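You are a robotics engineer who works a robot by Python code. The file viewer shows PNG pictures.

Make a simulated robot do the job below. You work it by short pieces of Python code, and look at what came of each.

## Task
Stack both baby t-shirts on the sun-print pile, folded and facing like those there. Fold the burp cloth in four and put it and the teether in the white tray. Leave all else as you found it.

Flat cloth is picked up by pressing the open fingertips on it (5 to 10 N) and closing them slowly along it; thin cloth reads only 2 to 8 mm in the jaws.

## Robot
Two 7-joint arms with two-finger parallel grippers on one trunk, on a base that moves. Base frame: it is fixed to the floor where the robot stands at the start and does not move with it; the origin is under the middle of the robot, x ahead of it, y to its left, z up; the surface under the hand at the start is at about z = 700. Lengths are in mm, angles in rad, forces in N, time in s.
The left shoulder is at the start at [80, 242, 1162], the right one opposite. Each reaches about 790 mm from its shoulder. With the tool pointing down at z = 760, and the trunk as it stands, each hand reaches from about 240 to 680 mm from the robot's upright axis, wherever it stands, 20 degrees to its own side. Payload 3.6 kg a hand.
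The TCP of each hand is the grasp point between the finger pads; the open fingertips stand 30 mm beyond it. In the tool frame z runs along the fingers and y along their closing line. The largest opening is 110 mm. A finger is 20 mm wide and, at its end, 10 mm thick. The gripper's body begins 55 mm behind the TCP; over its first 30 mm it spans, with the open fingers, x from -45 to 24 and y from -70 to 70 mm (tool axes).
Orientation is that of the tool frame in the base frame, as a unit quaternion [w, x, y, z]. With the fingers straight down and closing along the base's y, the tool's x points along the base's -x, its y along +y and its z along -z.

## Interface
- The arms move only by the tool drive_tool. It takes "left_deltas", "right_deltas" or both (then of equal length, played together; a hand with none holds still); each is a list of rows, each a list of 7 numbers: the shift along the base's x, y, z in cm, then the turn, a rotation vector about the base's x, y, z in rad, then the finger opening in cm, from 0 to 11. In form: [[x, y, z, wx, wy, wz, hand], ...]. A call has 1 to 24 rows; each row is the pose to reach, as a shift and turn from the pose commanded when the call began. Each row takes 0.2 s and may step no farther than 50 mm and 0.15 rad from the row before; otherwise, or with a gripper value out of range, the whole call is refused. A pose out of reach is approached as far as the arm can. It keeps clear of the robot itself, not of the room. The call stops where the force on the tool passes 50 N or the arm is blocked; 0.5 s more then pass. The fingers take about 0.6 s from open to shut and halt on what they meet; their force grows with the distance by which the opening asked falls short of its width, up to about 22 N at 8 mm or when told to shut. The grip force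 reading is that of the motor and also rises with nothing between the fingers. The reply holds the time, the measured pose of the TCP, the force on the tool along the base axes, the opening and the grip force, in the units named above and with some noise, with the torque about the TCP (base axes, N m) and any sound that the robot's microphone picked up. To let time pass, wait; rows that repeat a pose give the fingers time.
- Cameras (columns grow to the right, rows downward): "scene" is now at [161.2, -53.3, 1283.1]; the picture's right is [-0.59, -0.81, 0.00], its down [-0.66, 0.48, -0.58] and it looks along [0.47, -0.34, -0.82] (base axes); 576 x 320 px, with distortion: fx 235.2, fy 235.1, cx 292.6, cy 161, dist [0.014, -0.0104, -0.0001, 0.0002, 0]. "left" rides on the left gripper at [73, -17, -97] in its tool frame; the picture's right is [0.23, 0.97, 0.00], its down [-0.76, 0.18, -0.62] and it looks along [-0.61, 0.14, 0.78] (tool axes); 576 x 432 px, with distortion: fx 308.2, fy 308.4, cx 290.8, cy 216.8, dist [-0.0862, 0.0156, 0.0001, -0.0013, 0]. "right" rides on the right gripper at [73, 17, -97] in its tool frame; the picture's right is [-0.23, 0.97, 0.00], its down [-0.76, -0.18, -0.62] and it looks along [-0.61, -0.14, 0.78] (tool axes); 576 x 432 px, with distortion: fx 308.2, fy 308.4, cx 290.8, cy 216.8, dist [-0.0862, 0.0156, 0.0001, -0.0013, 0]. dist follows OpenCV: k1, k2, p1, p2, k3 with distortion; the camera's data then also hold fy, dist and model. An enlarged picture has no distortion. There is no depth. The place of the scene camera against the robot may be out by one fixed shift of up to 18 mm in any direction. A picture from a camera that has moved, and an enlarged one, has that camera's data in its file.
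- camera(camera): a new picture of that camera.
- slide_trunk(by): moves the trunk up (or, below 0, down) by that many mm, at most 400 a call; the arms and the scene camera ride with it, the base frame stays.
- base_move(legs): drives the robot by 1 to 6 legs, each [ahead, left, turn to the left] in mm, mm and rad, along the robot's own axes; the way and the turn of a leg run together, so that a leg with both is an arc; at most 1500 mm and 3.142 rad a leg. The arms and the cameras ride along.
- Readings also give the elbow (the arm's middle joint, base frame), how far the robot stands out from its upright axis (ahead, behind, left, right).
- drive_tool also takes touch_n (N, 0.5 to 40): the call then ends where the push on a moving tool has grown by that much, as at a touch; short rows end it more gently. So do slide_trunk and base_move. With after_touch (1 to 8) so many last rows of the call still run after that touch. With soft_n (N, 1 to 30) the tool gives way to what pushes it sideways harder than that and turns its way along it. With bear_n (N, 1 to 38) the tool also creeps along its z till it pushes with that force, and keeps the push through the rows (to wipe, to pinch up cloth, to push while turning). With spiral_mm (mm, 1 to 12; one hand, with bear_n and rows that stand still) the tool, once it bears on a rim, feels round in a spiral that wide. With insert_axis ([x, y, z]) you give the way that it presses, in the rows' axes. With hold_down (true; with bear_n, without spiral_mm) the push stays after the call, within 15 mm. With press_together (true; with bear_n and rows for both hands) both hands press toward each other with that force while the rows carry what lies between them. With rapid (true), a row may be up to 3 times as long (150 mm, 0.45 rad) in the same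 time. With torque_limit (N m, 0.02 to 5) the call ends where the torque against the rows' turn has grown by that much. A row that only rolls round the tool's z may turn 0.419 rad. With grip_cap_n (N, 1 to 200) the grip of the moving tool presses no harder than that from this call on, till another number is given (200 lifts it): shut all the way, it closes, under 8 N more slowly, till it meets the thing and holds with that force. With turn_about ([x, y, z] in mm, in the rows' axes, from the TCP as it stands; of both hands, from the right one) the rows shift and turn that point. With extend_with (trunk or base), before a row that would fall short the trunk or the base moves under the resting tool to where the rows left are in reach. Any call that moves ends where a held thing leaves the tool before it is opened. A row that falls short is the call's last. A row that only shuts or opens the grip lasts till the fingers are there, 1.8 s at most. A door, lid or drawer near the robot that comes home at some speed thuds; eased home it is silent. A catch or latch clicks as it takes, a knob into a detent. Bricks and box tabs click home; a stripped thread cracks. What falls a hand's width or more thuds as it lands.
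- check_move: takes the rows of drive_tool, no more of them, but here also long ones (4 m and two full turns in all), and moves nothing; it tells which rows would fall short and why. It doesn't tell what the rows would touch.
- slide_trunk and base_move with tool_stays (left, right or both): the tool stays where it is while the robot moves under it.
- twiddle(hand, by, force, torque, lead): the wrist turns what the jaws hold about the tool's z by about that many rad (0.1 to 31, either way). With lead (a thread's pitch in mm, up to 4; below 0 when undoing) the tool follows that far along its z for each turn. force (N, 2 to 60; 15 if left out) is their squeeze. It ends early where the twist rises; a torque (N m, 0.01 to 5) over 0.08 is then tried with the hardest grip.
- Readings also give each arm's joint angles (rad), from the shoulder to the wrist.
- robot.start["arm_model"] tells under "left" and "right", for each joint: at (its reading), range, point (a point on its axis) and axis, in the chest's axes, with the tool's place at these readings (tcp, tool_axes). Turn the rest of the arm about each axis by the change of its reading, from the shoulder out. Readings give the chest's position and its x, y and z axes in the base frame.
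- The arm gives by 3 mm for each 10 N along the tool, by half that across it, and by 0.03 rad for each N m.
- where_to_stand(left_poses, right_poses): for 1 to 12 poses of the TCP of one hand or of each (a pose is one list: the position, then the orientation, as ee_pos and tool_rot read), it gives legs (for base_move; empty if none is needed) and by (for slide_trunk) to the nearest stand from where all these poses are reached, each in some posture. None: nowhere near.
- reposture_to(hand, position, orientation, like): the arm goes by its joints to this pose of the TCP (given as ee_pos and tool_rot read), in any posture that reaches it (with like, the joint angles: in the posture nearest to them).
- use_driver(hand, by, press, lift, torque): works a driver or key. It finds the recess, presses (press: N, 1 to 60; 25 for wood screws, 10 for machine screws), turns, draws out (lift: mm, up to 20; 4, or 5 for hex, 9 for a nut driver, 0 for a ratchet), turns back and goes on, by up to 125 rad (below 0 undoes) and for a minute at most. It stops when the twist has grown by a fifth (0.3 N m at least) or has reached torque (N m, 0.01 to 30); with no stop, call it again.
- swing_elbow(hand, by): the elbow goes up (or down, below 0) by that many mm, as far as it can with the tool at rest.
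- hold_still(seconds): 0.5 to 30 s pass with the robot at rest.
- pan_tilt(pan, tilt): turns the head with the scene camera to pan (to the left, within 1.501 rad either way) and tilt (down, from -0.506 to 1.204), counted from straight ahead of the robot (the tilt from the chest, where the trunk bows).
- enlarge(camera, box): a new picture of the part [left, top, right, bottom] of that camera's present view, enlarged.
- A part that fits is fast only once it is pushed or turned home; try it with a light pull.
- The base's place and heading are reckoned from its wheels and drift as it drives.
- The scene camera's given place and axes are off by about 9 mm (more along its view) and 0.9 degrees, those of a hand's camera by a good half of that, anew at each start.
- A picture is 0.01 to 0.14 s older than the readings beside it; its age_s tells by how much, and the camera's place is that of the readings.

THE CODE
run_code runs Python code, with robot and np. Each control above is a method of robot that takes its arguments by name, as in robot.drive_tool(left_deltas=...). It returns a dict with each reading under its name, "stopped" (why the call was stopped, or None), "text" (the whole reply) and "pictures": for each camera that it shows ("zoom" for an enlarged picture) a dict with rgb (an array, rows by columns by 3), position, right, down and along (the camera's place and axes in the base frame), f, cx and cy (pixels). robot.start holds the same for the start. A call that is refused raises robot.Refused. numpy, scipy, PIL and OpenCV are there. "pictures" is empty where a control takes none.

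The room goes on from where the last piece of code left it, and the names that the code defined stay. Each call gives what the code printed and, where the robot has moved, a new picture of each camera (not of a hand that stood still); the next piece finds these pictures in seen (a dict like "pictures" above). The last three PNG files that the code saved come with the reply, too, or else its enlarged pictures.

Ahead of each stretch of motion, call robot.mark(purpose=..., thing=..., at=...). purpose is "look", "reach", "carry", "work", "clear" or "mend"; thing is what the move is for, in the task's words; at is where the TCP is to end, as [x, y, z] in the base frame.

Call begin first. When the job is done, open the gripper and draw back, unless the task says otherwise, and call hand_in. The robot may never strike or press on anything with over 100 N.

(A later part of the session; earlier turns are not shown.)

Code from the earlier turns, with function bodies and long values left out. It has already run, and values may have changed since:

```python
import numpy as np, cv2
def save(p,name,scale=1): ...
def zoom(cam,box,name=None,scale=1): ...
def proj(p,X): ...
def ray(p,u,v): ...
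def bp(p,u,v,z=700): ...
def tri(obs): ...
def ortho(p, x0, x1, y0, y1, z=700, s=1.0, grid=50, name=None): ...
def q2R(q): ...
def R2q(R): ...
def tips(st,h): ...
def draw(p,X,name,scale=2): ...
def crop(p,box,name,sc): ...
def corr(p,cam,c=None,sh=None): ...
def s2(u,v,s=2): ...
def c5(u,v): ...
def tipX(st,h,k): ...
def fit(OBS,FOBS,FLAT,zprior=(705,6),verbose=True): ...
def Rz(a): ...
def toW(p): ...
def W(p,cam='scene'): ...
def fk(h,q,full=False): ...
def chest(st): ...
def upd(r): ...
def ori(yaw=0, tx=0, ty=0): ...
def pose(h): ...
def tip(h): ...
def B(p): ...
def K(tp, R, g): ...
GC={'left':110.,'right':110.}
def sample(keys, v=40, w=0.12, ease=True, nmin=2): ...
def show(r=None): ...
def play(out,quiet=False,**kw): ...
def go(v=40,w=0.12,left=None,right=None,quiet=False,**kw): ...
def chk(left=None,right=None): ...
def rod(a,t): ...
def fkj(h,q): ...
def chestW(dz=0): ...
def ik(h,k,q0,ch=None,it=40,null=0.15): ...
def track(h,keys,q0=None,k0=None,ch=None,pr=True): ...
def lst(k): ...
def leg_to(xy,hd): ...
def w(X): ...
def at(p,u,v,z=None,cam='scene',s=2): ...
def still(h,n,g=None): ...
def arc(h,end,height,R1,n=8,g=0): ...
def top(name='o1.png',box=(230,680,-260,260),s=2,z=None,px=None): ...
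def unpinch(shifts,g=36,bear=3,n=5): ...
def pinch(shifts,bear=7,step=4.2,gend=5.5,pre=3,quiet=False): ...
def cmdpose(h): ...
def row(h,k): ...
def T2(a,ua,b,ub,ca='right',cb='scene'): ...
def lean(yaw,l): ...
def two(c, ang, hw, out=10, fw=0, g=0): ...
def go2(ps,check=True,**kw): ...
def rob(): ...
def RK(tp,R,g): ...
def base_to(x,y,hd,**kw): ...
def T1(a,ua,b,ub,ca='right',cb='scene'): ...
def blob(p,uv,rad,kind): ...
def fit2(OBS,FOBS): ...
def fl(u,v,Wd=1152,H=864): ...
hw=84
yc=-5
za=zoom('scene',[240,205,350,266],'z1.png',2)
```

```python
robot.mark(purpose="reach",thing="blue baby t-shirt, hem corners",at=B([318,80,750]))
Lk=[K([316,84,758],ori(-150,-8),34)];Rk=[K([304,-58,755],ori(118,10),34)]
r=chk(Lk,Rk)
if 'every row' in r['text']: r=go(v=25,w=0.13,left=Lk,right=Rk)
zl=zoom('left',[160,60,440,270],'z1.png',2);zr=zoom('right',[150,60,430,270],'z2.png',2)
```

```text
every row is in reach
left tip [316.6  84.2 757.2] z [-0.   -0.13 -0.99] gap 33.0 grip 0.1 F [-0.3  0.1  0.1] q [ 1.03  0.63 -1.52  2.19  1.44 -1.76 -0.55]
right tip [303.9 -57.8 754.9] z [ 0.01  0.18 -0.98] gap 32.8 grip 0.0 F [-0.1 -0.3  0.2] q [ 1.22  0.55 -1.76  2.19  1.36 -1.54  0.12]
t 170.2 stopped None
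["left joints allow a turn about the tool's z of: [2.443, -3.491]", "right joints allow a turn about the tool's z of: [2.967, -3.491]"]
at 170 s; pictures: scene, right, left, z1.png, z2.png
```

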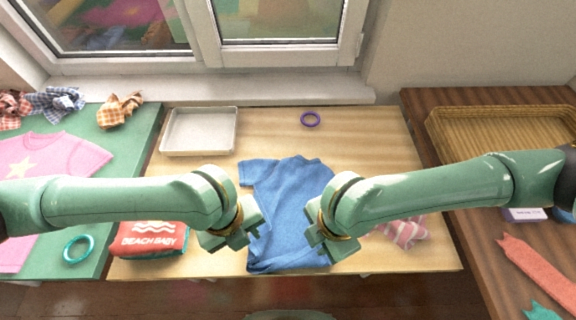

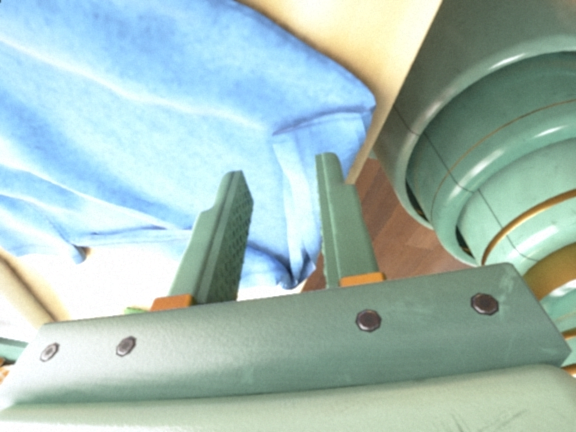

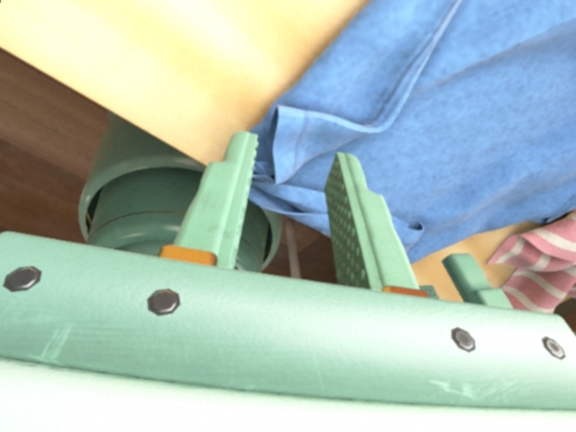

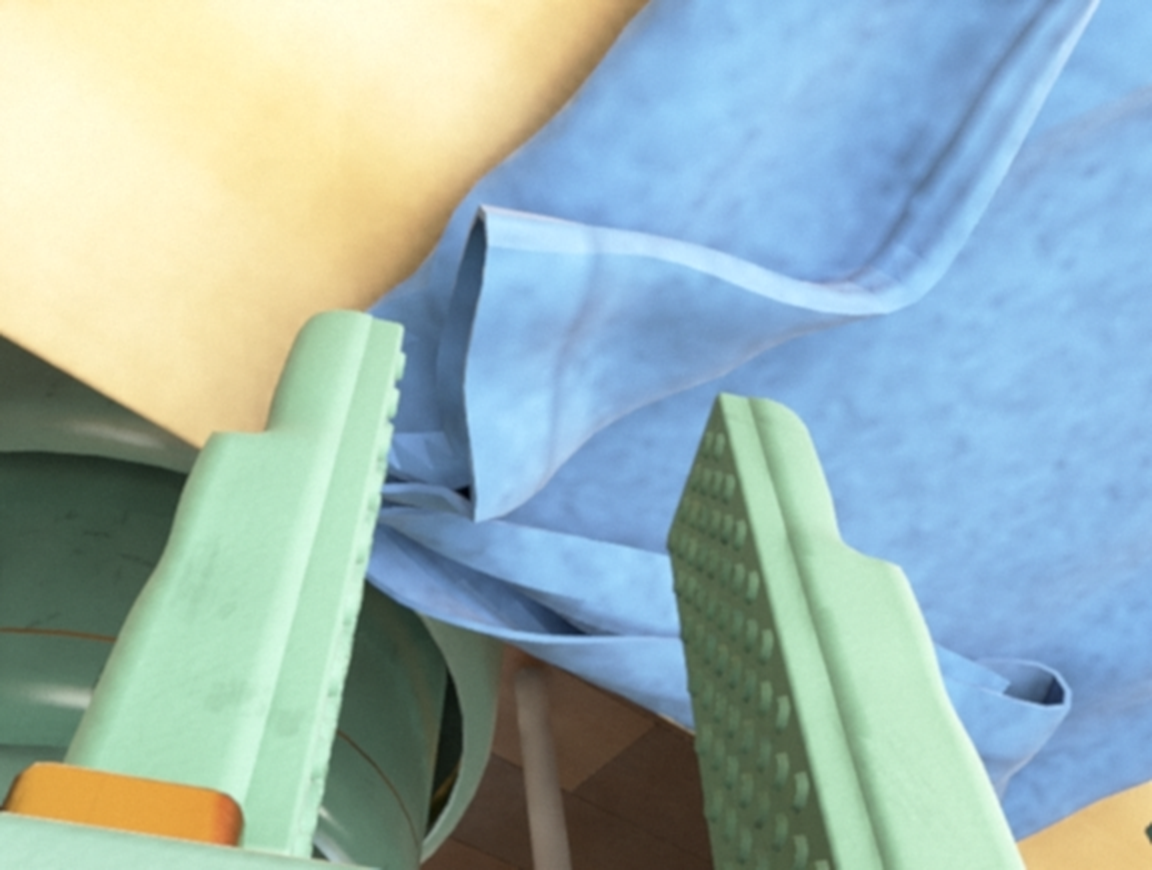

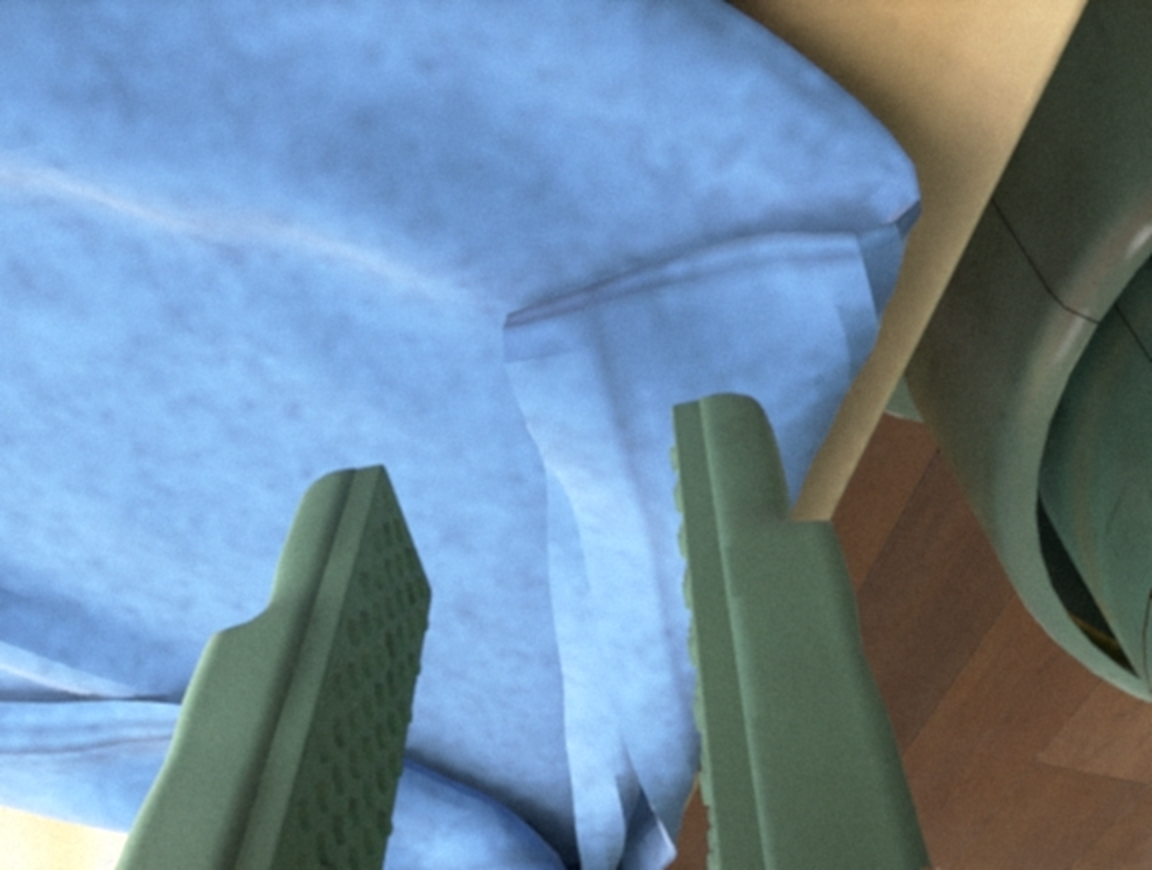

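```python
print('A',T2(zl,(483,207),za,(66,387),'left'),'A2',T2(zl,(476,520),za,(158,540),'left'),'Afold',T2(zl,(915,295),za,(328,250),'left'))
print('B',T2(zr,(505,322),za,(762,400)),T2(zl,(1068,690),za,(762,400),'left'),T2(zl,(1068,690),zr,(505,322),'left','right'))
print('Bfold',T2(zr,(918,205),za,(948,622)))
for z in(715,722,730): print(z,at(zl,483,207,z,'left'),at(zl,467,380,z,'left'),at(zr,505,322,z,'right'),at(zr,545,465,z,'right'),at(zr,700,255,z,'right'))
```

```text
A (array([319.3,  94.9, 718.8]), [1.0, 1.0]) A2 (array([285.8,  69.2, 728.9]), [2.1, 2.1]) Afold (array([349.8,  39. , 717.1]), [0.3, 0.3])
B (array([313.8, -59.5, 723.7]), [1.1, 1.1]) (array([319. , -60.6, 710.9]), [0.8, 0.8]) (array([316.7, -55.4, 715.5]), [4.1, 4.1])
Bfold (array([269.4, -94.3, 730.2]), [1.4, 1.4])
715 [318.9  92.9 715. ] [298.1  77.7 715. ] [312.6 -54.2 715. ] [301.3 -30.6 715. ] [289.6 -72.  715. ]
722 [320.9  95.2 722. ] [301.   80.7 722. ] [312.8 -58.9 722. ] [302.  -36.4 722. ] [290.8 -75.8 722. ]
730 [323.2  97.9 730. ] [304.4  84.2 730. ] [313.  -64.3 730. ] [302.8 -43.1 730. ] [292.3 -80.3 730. ]
at 170 s; pictures: none, as the robot has not moved
```

```python
nA=np.array([0.55,-0.835,0]);hA=np.array([-0.835,-0.55,0]);nB=np.array([-0.87,-0.49,0]);hB=np.array([-0.49,0.87,0])
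pA=np.array([320,95,0])+11*hA+12*nA;pB=np.array([313,-58,0])+11*hB+12*nB
RA=ori(-146.6,0);RB=ori(119.4,0)
r=go(v=14,left=[K(pA+[0,0,730],RA,31),K(pA+[0,0,714],RA,31)],right=[K(pB+[0,0,730],RB,31),K(pB+[0,0,711],RB,31)])
zl=zoom('left',[180,70,420,250],'z1.png',2);zr=zoom('right',[170,80,410,260],'z2.png',2)
```

```text
left tip [317.6  79.7 714.7] z [ 0.01 -0.   -1.  ] gap 30.0 grip 0.0 F [ 0.1 -0.1  0.6] q [ 1.01  0.5  -1.61  2.03  1.4  -1.84 -0.42]
right tip [296.8 -54.1 711.3] z [-0.01 -0.   -1.  ] gap 32.8 grip 0.0 F [0.1 0.  0.6] q [ 1.2   0.38 -1.86  2.01  1.41 -1.67  0.19]
t 171.5 stopped None
["left joints allow a turn about the tool's z of: [2.618, -3.491]", "right joints allow a turn about the tool's z of: [2.793, -3.316]"]
at 172 s; pictures: scene, right, left, z1.png, z2.png
```

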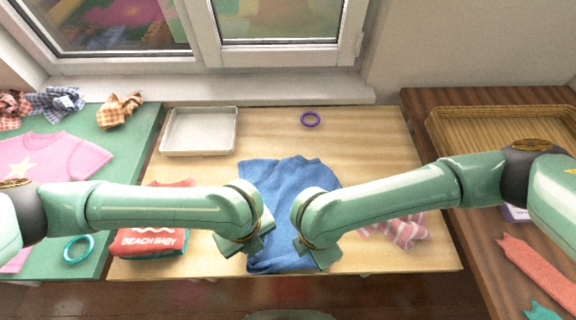

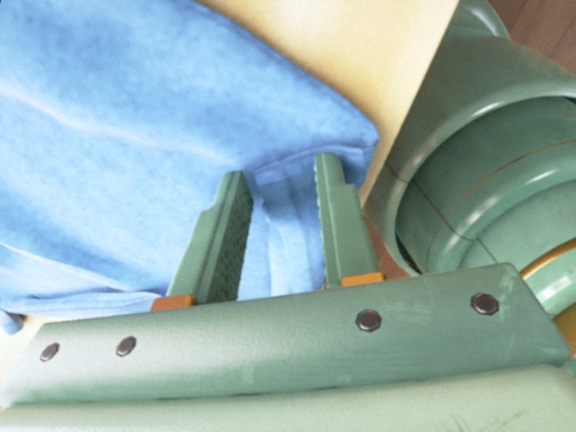

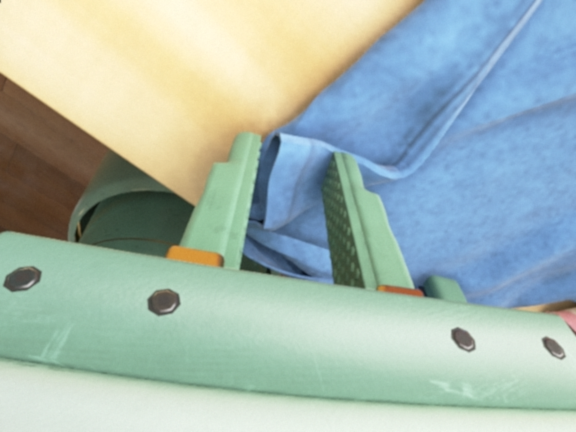

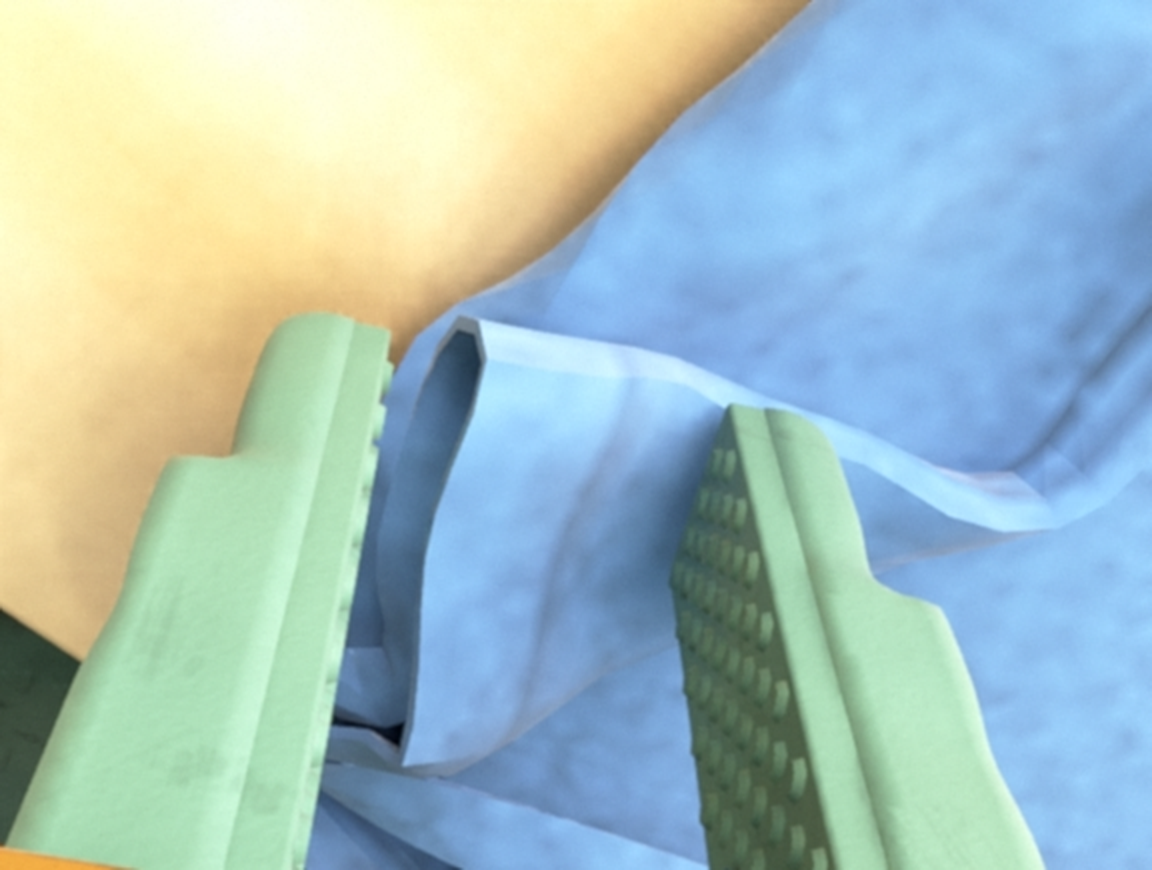

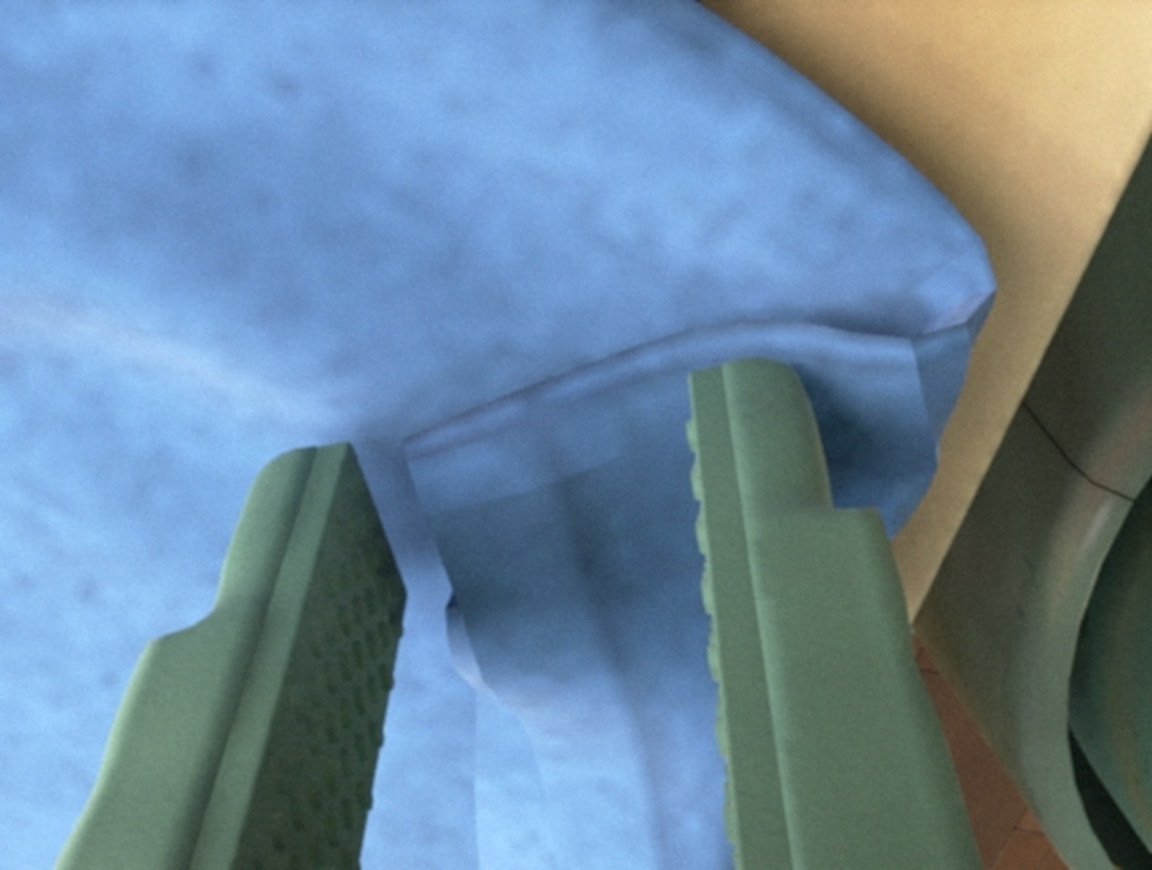

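```python
robot.mark(purpose="work",thing="blue baby t-shirt, take both hem corners",at=B([325,69,744]))
tl,tr=tip('left'),tip('right');gs=(31,24,16,8,0,0)
Lr=[row('left',K(tl+nA*(31-max(g,3))/2+[0,0,-1],RA,g)) for g in gs]
Rr=[row('right',K(tr+nB*(31-max(g,3))/2+[0,0,-3],RB,g)) for g in gs]
r=upd(robot.drive_tool(left_deltas=Lr,right_deltas=Rr));GC['left']=GC['right']=0;show(r)
zl=zoom('left',[180,70,420,250],'z1.png',1);zr=zoom('right',[170,80,410,260],'z2.png',1)
```

```text
left tip [325.1  67.3 714.1] z [-0.01  0.   -1.  ] gap 2.8 grip 22.2 F [-0.2  0.3  0.3] q [ 1.02  0.46 -1.6   1.98  1.43 -1.84 -0.44]
right tip [285.  -61.4 708.4] z [-0. -0. -1.] gap 3.6 grip 18.0 F [0.9 0.5 1.7] q [ 1.19  0.4  -1.88  2.05  1.37 -1.68  0.23]
t 173.1 stopped None
["left joints allow a turn about the tool's z of: [2.618, -3.491]", "right joints allow a turn about the tool's z of: [2.793, -3.316]"]
at 173 s; pictures: scene, right, left, z1.png, z2.png
```

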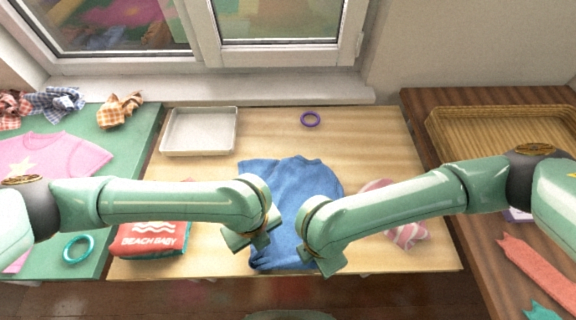

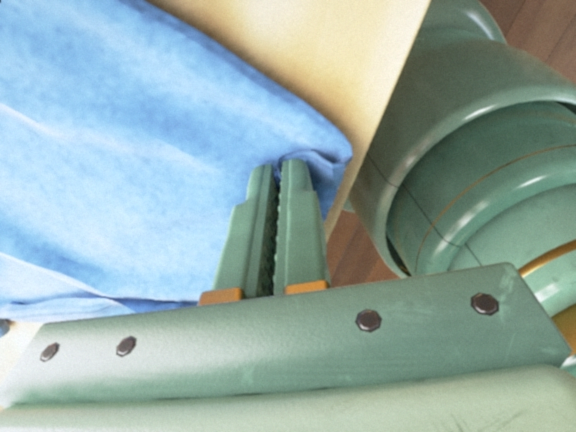

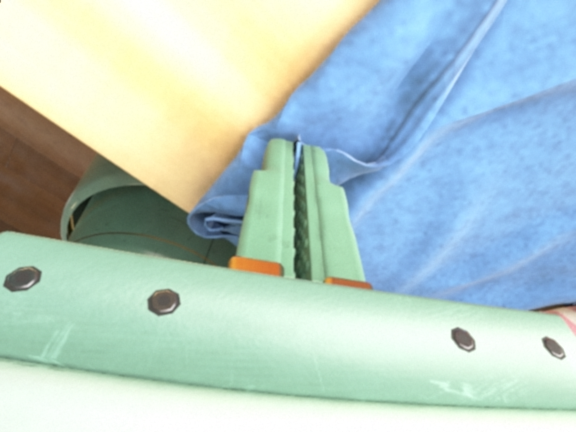

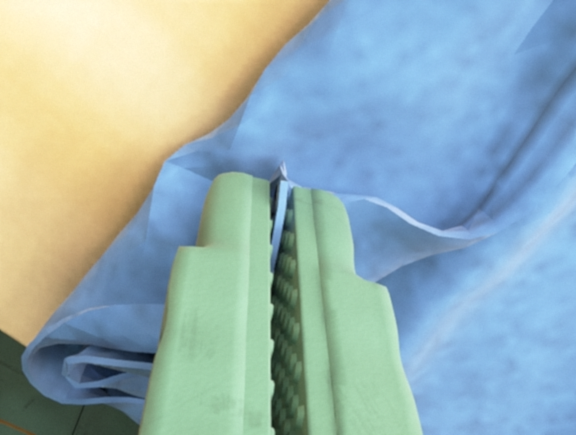

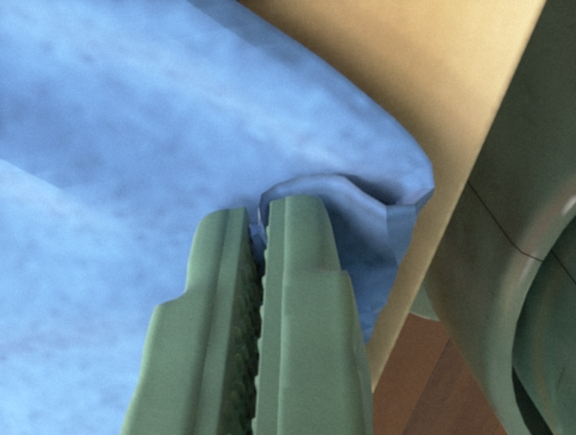

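```python
robot.mark(purpose="work",thing="blue baby t-shirt, lift and spread the hem",at=B([360,120,880]))
Lk=[K([328,78,750],ori(-135,-3),0),K([345,105,800],ori(-105,-8),0),two([365,5,850],0,117,12,0)[0]]
Rk=[K([292,-68,750],ori(112,3),0),K([325,-95,800],ori(98,8),0),two([365,5,850],0,117,12,0)[1]]
r=chk(Lk,Rk)
if 'every row' in r['text']: r=go(v=24,w=0.12,left=Lk,right=Rk)
zb=zoom('scene',[190,140,390,270],'z1.png',2)
```

```text
every row is in reach
left tip [365.1 121.8 850. ] z [ 0.01 -0.2  -0.98] gap 2.8 grip 21.9 F [-0.  -1.4  0. ] q [ 1.23  0.81 -1.36  2.26  1.76 -1.75  0.36]
right tip [ 365.6 -111.7  851.1] z [ 0.    0.21 -0.98] gap 3.4 grip 17.4 F [-0.   1.4  0.5] q [ 1.45  0.77 -1.61  2.24  1.73 -1.56  0.38]
t 175.8 stopped None
["left joints allow a turn about the tool's z of: [3.491, -2.618]", "right joints allow a turn about the tool's z of: [2.618, -3.316]"]
at 176 s; pictures: scene, right, left, z1.png
```

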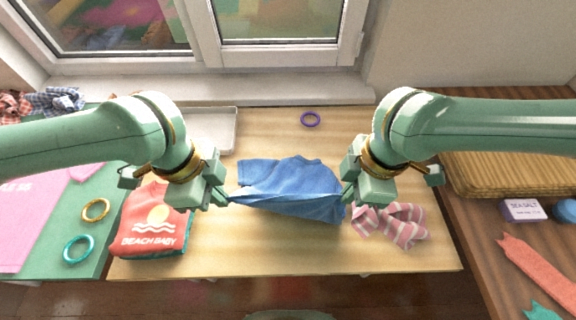

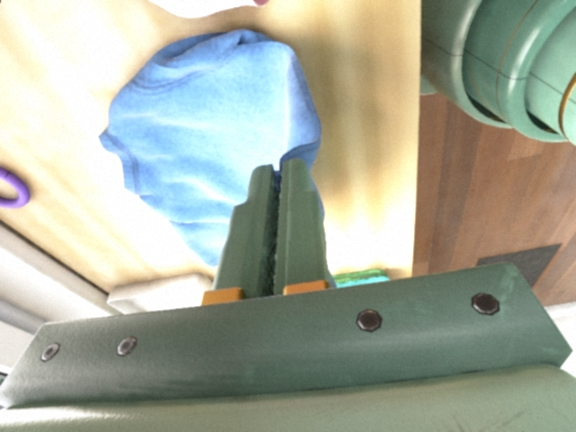

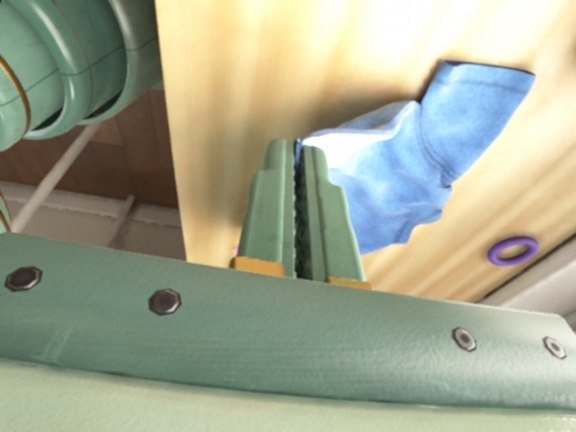

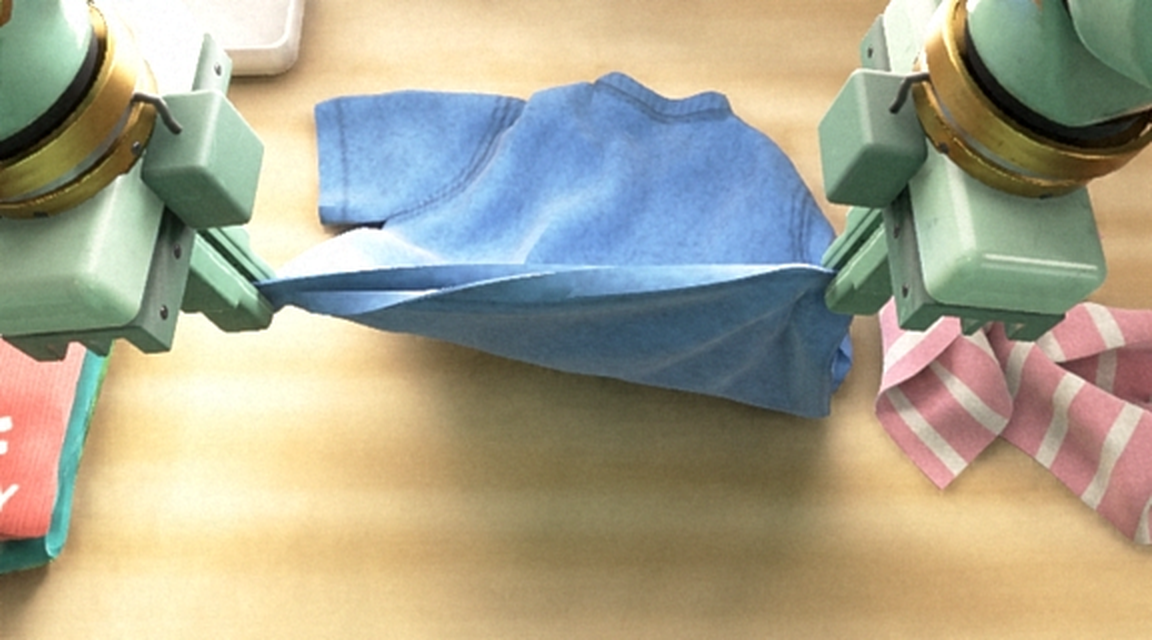

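```python
hw=115
r=go2([two([430,5,950],0,hw,16,0),two([510,5,1040],0,hw,20,0),two([560,5,1075],0,hw,22,0)],v=32)
zb=zoom('scene',[170,10,420,200],'z1.png',2)
```

```text
left tip [ 559.5  120.9 1074.2] z [-0.01 -0.37 -0.93] gap 2.8 grip 22.2 F [-0.2 -1.3 -0.2] q [ 1.74  0.55 -1.18  1.39  2.45 -2.05  0.01]
right tip [ 559.3 -110.1 1074.1] z [-0.    0.38 -0.93] gap 3.4 grip 17.6 F [-0.1  1.5 -0.1] q [ 1.85  0.56 -1.36  1.4   2.47 -1.88 -0.09]
t 179.0 stopped None
["left joints allow a turn about the tool's z of: [3.491, -3.491]", "right joints allow a turn about the tool's z of: [3.491, -3.491]"]
at 179 s; pictures: scene, right, left, z1.png
```

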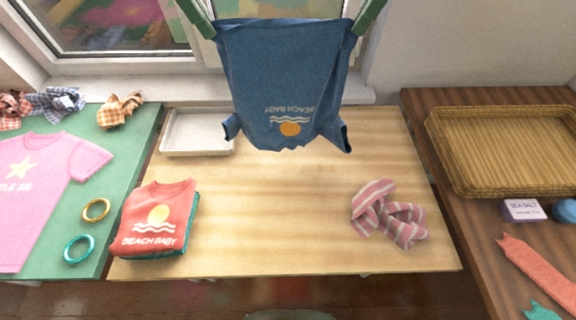

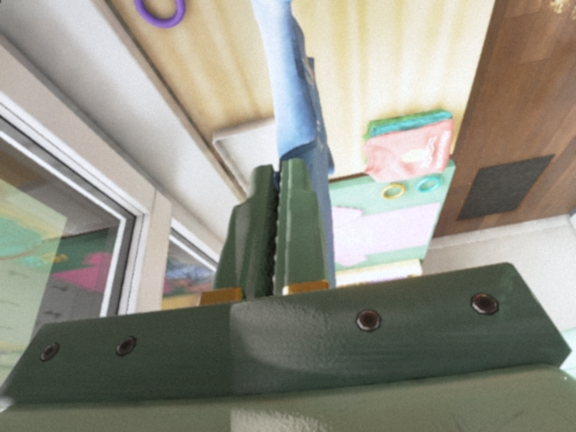

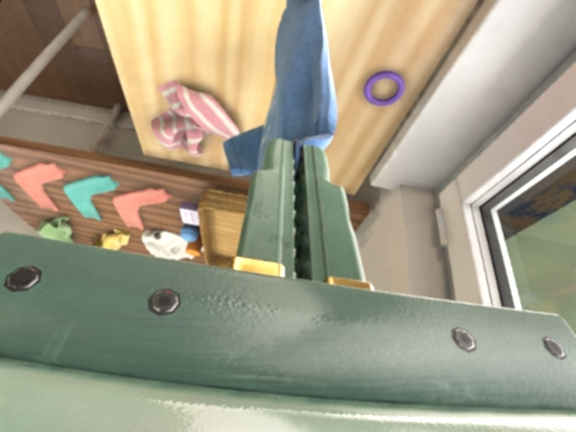

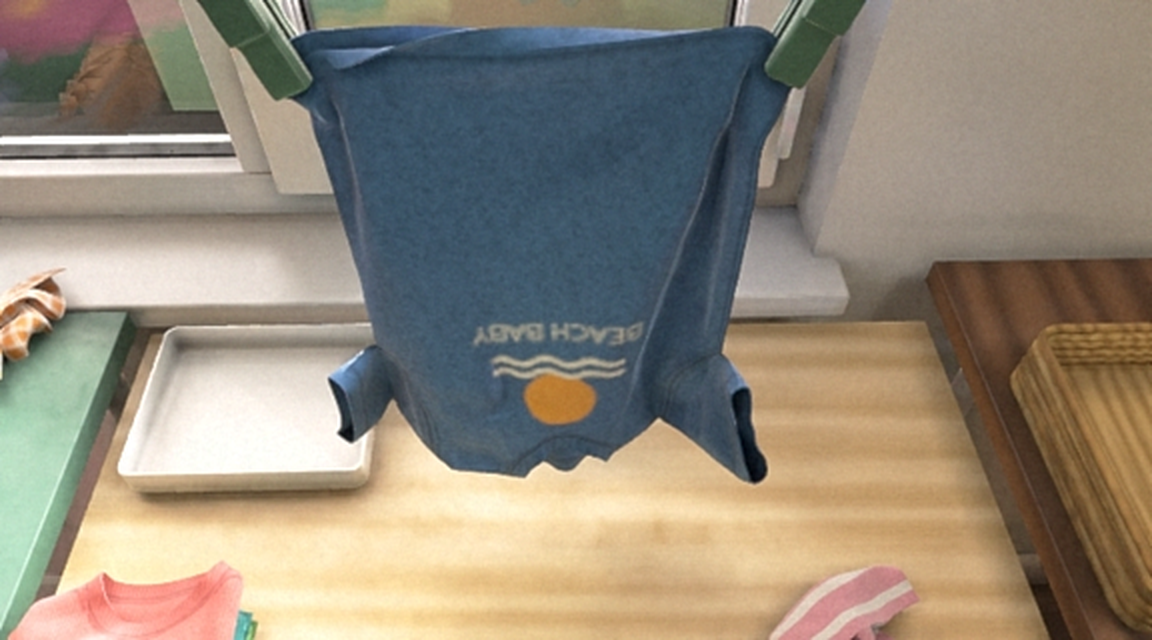

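```python
hw=114;yc=0
robot.mark(purpose="carry",thing="blue baby t-shirt, lay it face down",at=B([290,114,750]))
r=go2([two([628,yc,1050],0,hw,20,-6),two([615,yc,1000],0,hw,18,-14),two([530,yc,905],0,hw,15,-22),two([410,yc,790],0,hw,12,-25),two([335,yc,735],0,hw,10,-25),two([300,yc,718],0,hw,10,-25)],v=30)
zz=top(box=(230,720,-280,260))
```

```text
left tip [299.4 114.5 718.9] z [ 0.42 -0.17 -0.89] gap 2.8 grip 21.9 F [ 0.1 -0.8 -0.1] q [ 0.63  0.78 -1.55  2.33  0.52 -1.63  0.51]
right tip [ 300.1 -113.8  718.8] z [ 0.42  0.17 -0.89] gap 3.2 grip 18.0 F [0.1 0.8 0.7] q [ 0.89  0.74 -1.83  2.32  0.57 -1.65  0.73]
t 183.5 stopped None
["left joints allow a turn about the tool's z of: [4.363, -3.84]", "right joints allow a turn about the tool's z of: [3.84, -4.363]"]
at 183 s; pictures: scene, right, left, o1.png
```

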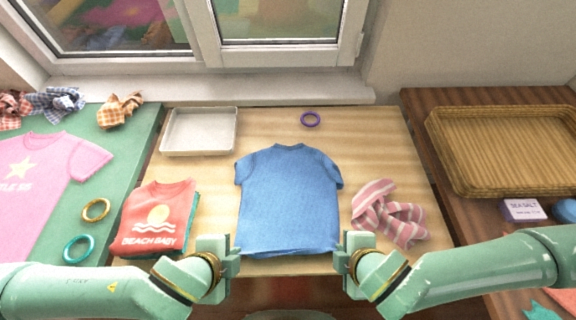

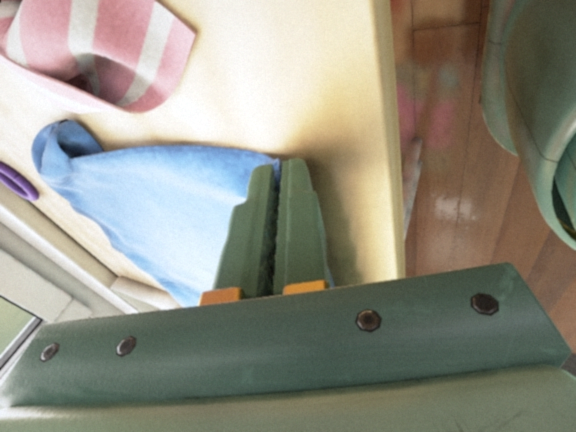

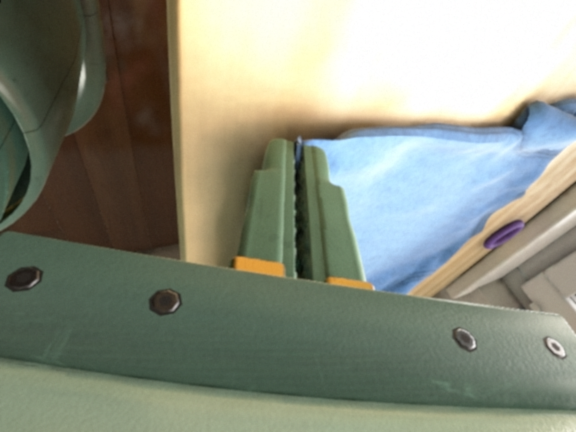

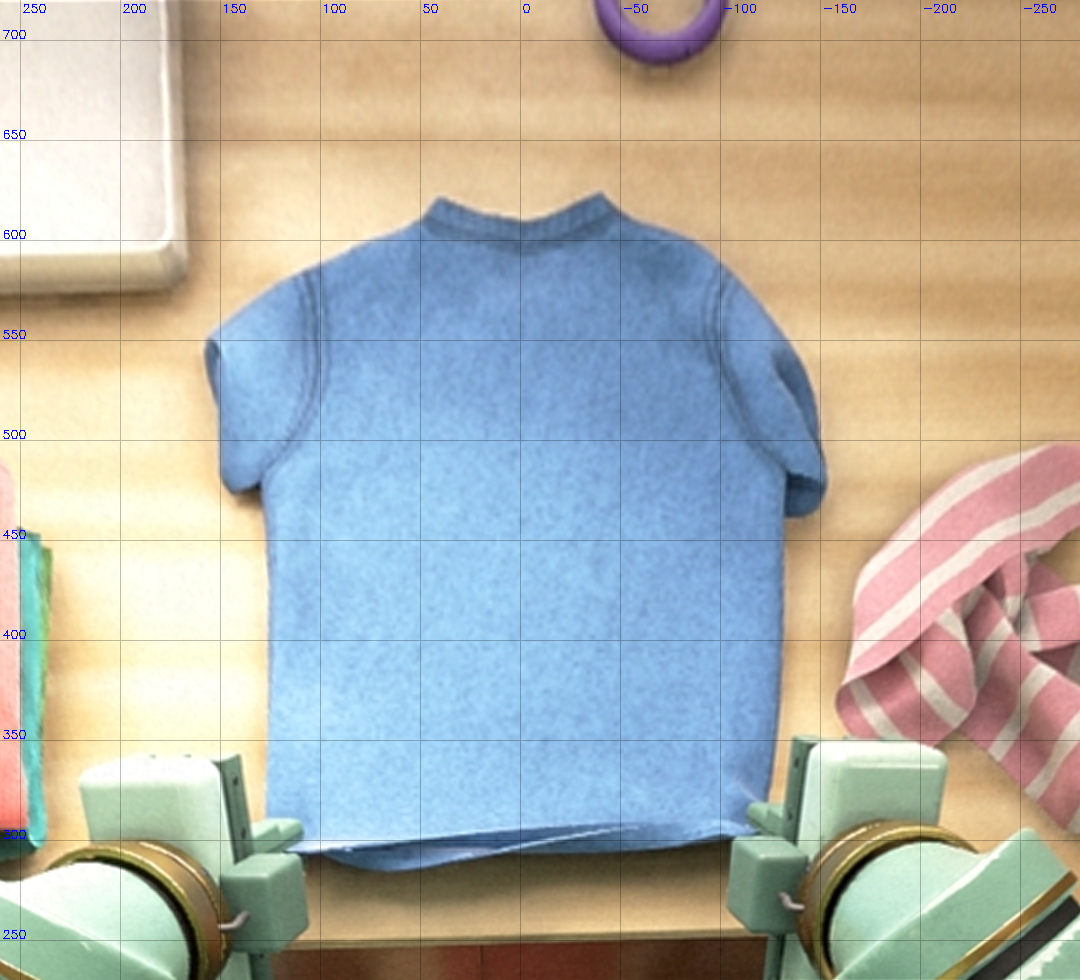

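```python
robot.mark(purpose="clear",thing="blue baby t-shirt, hem",at=B([280,125,780]))
r=go2([two([293,yc,717],0,hw,10,-22,20),two([272,yc,716],0,hw,10,-12,22),two([272,yc,748],0,hw+3,8,-4,30)],v=13,w=0.1,quiet=True)
robot.mark(purpose="reach",thing="blue baby t-shirt, left sleeve and hem corner",at=B([512,135,745]))
Lk=[K([350,150,790],ori(-115,-8),32),K([470,160,785],ori(-155,-4),34),K([512,136,760],ori(-180),34)]
Rk=[K([290,-70,775],ori(115,6),32),K([295,20,770],ori(155,3),32),K([297,104,738],ori(180),32)]
r=chk(Lk,Rk)
if 'every row' in r['text']: r=go(v=40,w=0.135,left=Lk,right=Rk)
zz=top(box=(230,720,-280,260))
```

```text
every row is in reach
left tip [511.7 135.7 760.4] z [ 0.  0. -1.] gap 34.2 grip 0.0 F [-0.2  0.2  0. ] q [ 1.16  0.46 -1.28  1.49  1.64 -1.85 -1.6 ]
right tip [296.5 104.4 737.4] z [-0.  0. -1.] gap 31.2 grip 0.0 F [0.1 0.  0.4] q [ 1.21 -0.12 -1.78  1.61  1.59 -1.77 -0.78]
t 189.0 stopped None
["left joints allow a turn about the tool's z of: [1.396, -4.538]", "right joints allow a turn about the tool's z of: [3.665, -2.094]"]
at 189 s; pictures: scene, right, left, o1.png
```

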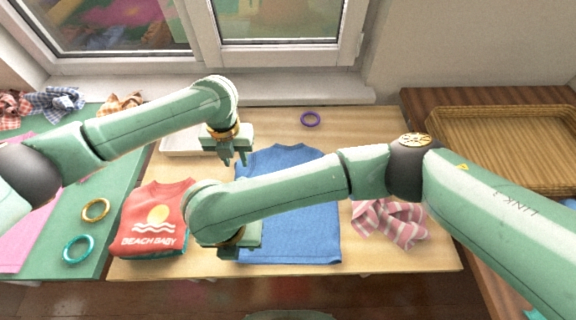

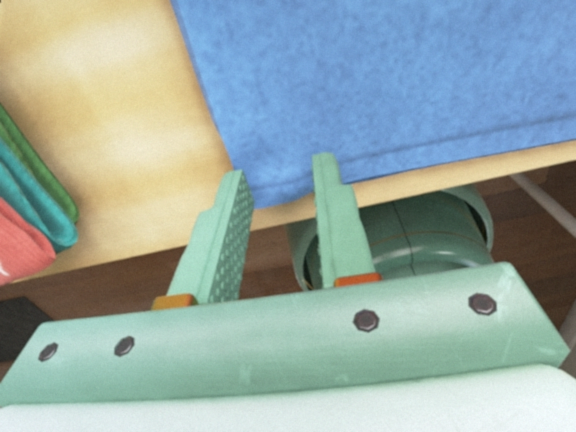

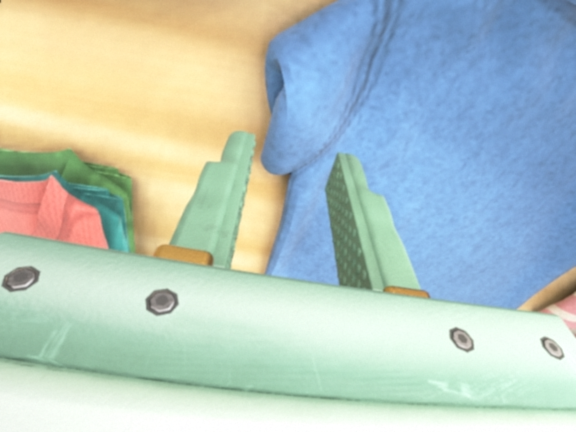

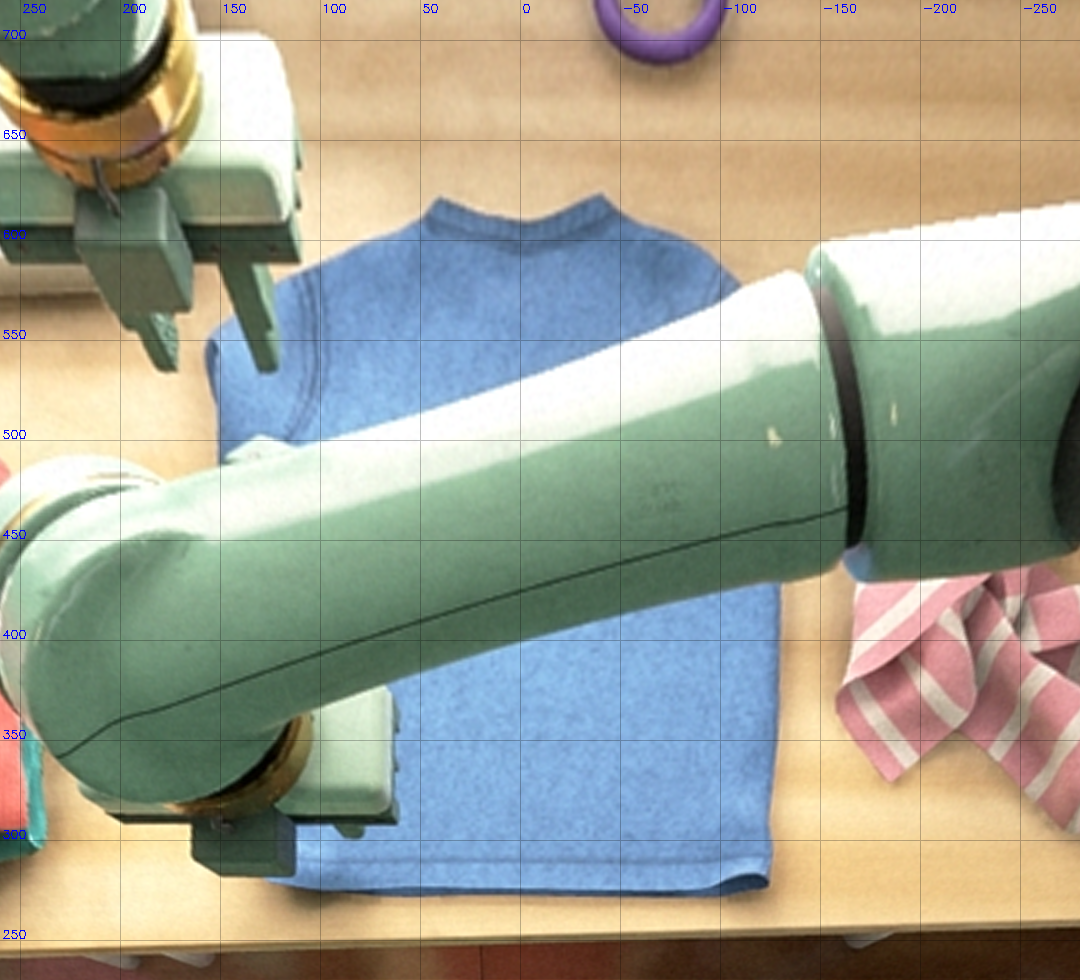

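```python
for uv in((172,0),(210,115),(232,165),(260,208),(400,181)): print('R',uv,at(seen['right'],*uv,706,'right',1))
for uv in((270,40),(266,80),(270,120),(263,160),(290,176),(272,250)): print('L',uv,at(seen['left'],*uv,712,'left',1))
zl=zoom('left',[200,0,440,200],'z1.png',2)
```

```text
R (172, 0) [376.4 134.1 706. ]
R (210, 115) [324.4 137.2 706. ]
R (232, 165) [294.  136.2 706. ]
R (260, 208) [261.  129.5 706. ]
R (400, 181) [262.1  43.1 706. ]
L (270, 40) [549.2 156.3 712. ]
L (266, 80) [530.  154.8 712. ]
L (270, 120) [509.1 148.8 712. ]
L (263, 160) [483.3 148.4 712. ]
L (290, 176) [476.  129.9 712. ]
L (272, 250) [409.3 129.1 712. ]
at 189 s; pictures: z1.png
```

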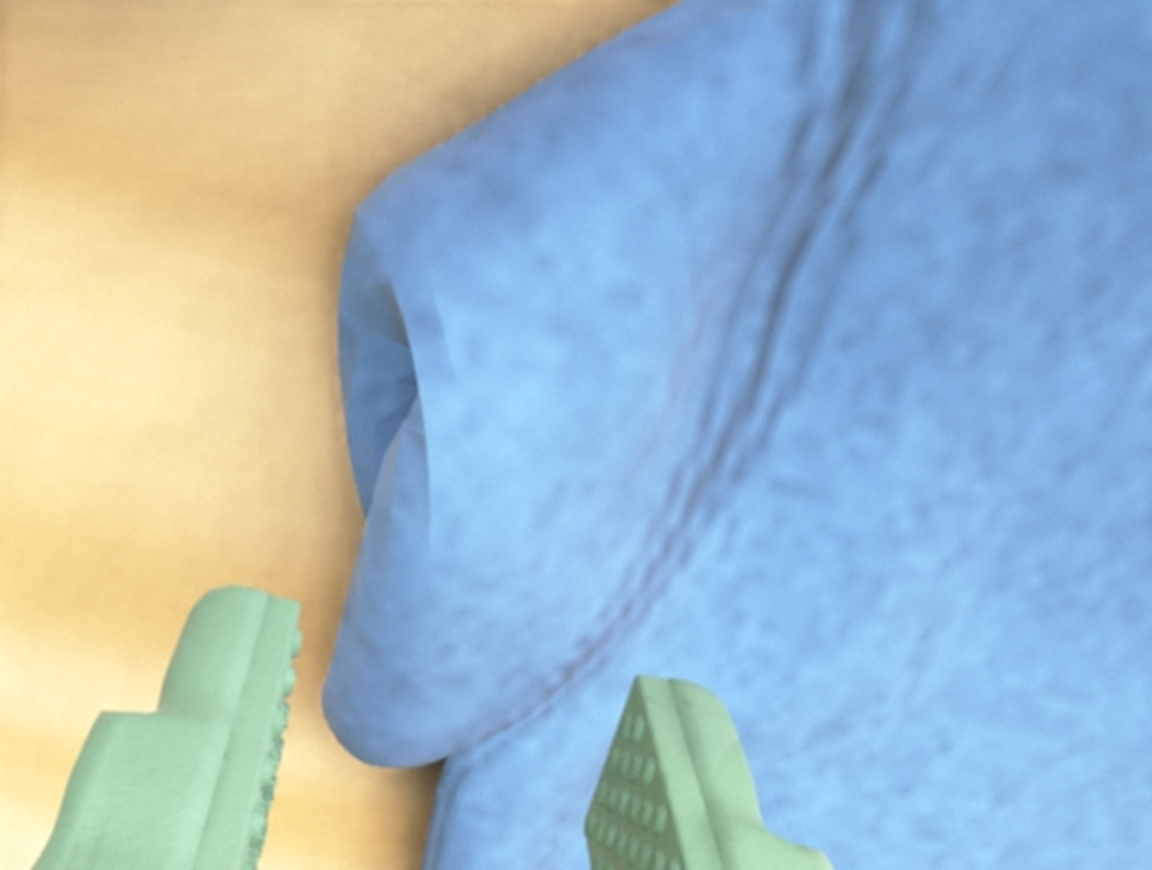

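```python
print(tip('left'),tip('right'),GC)
```

```text
[511.712 135.731 760.4  ] [296.456 104.404 737.4  ] {'left': 34.0, 'right': 32.0}
at 189 s; pictures: none, as the robot has not moved
```

```python
zz=top(box=(230,700,-400,400),s=1.6)
pl=robot.camera(camera='left')['pictures']['left'];pr_=robot.camera(camera='right')['pictures']['right']
save(pl,'l.png',2);save(pr_,'r.png',2)
```

```text
at 189 s; pictures: o1.png, l.png, r.png
```

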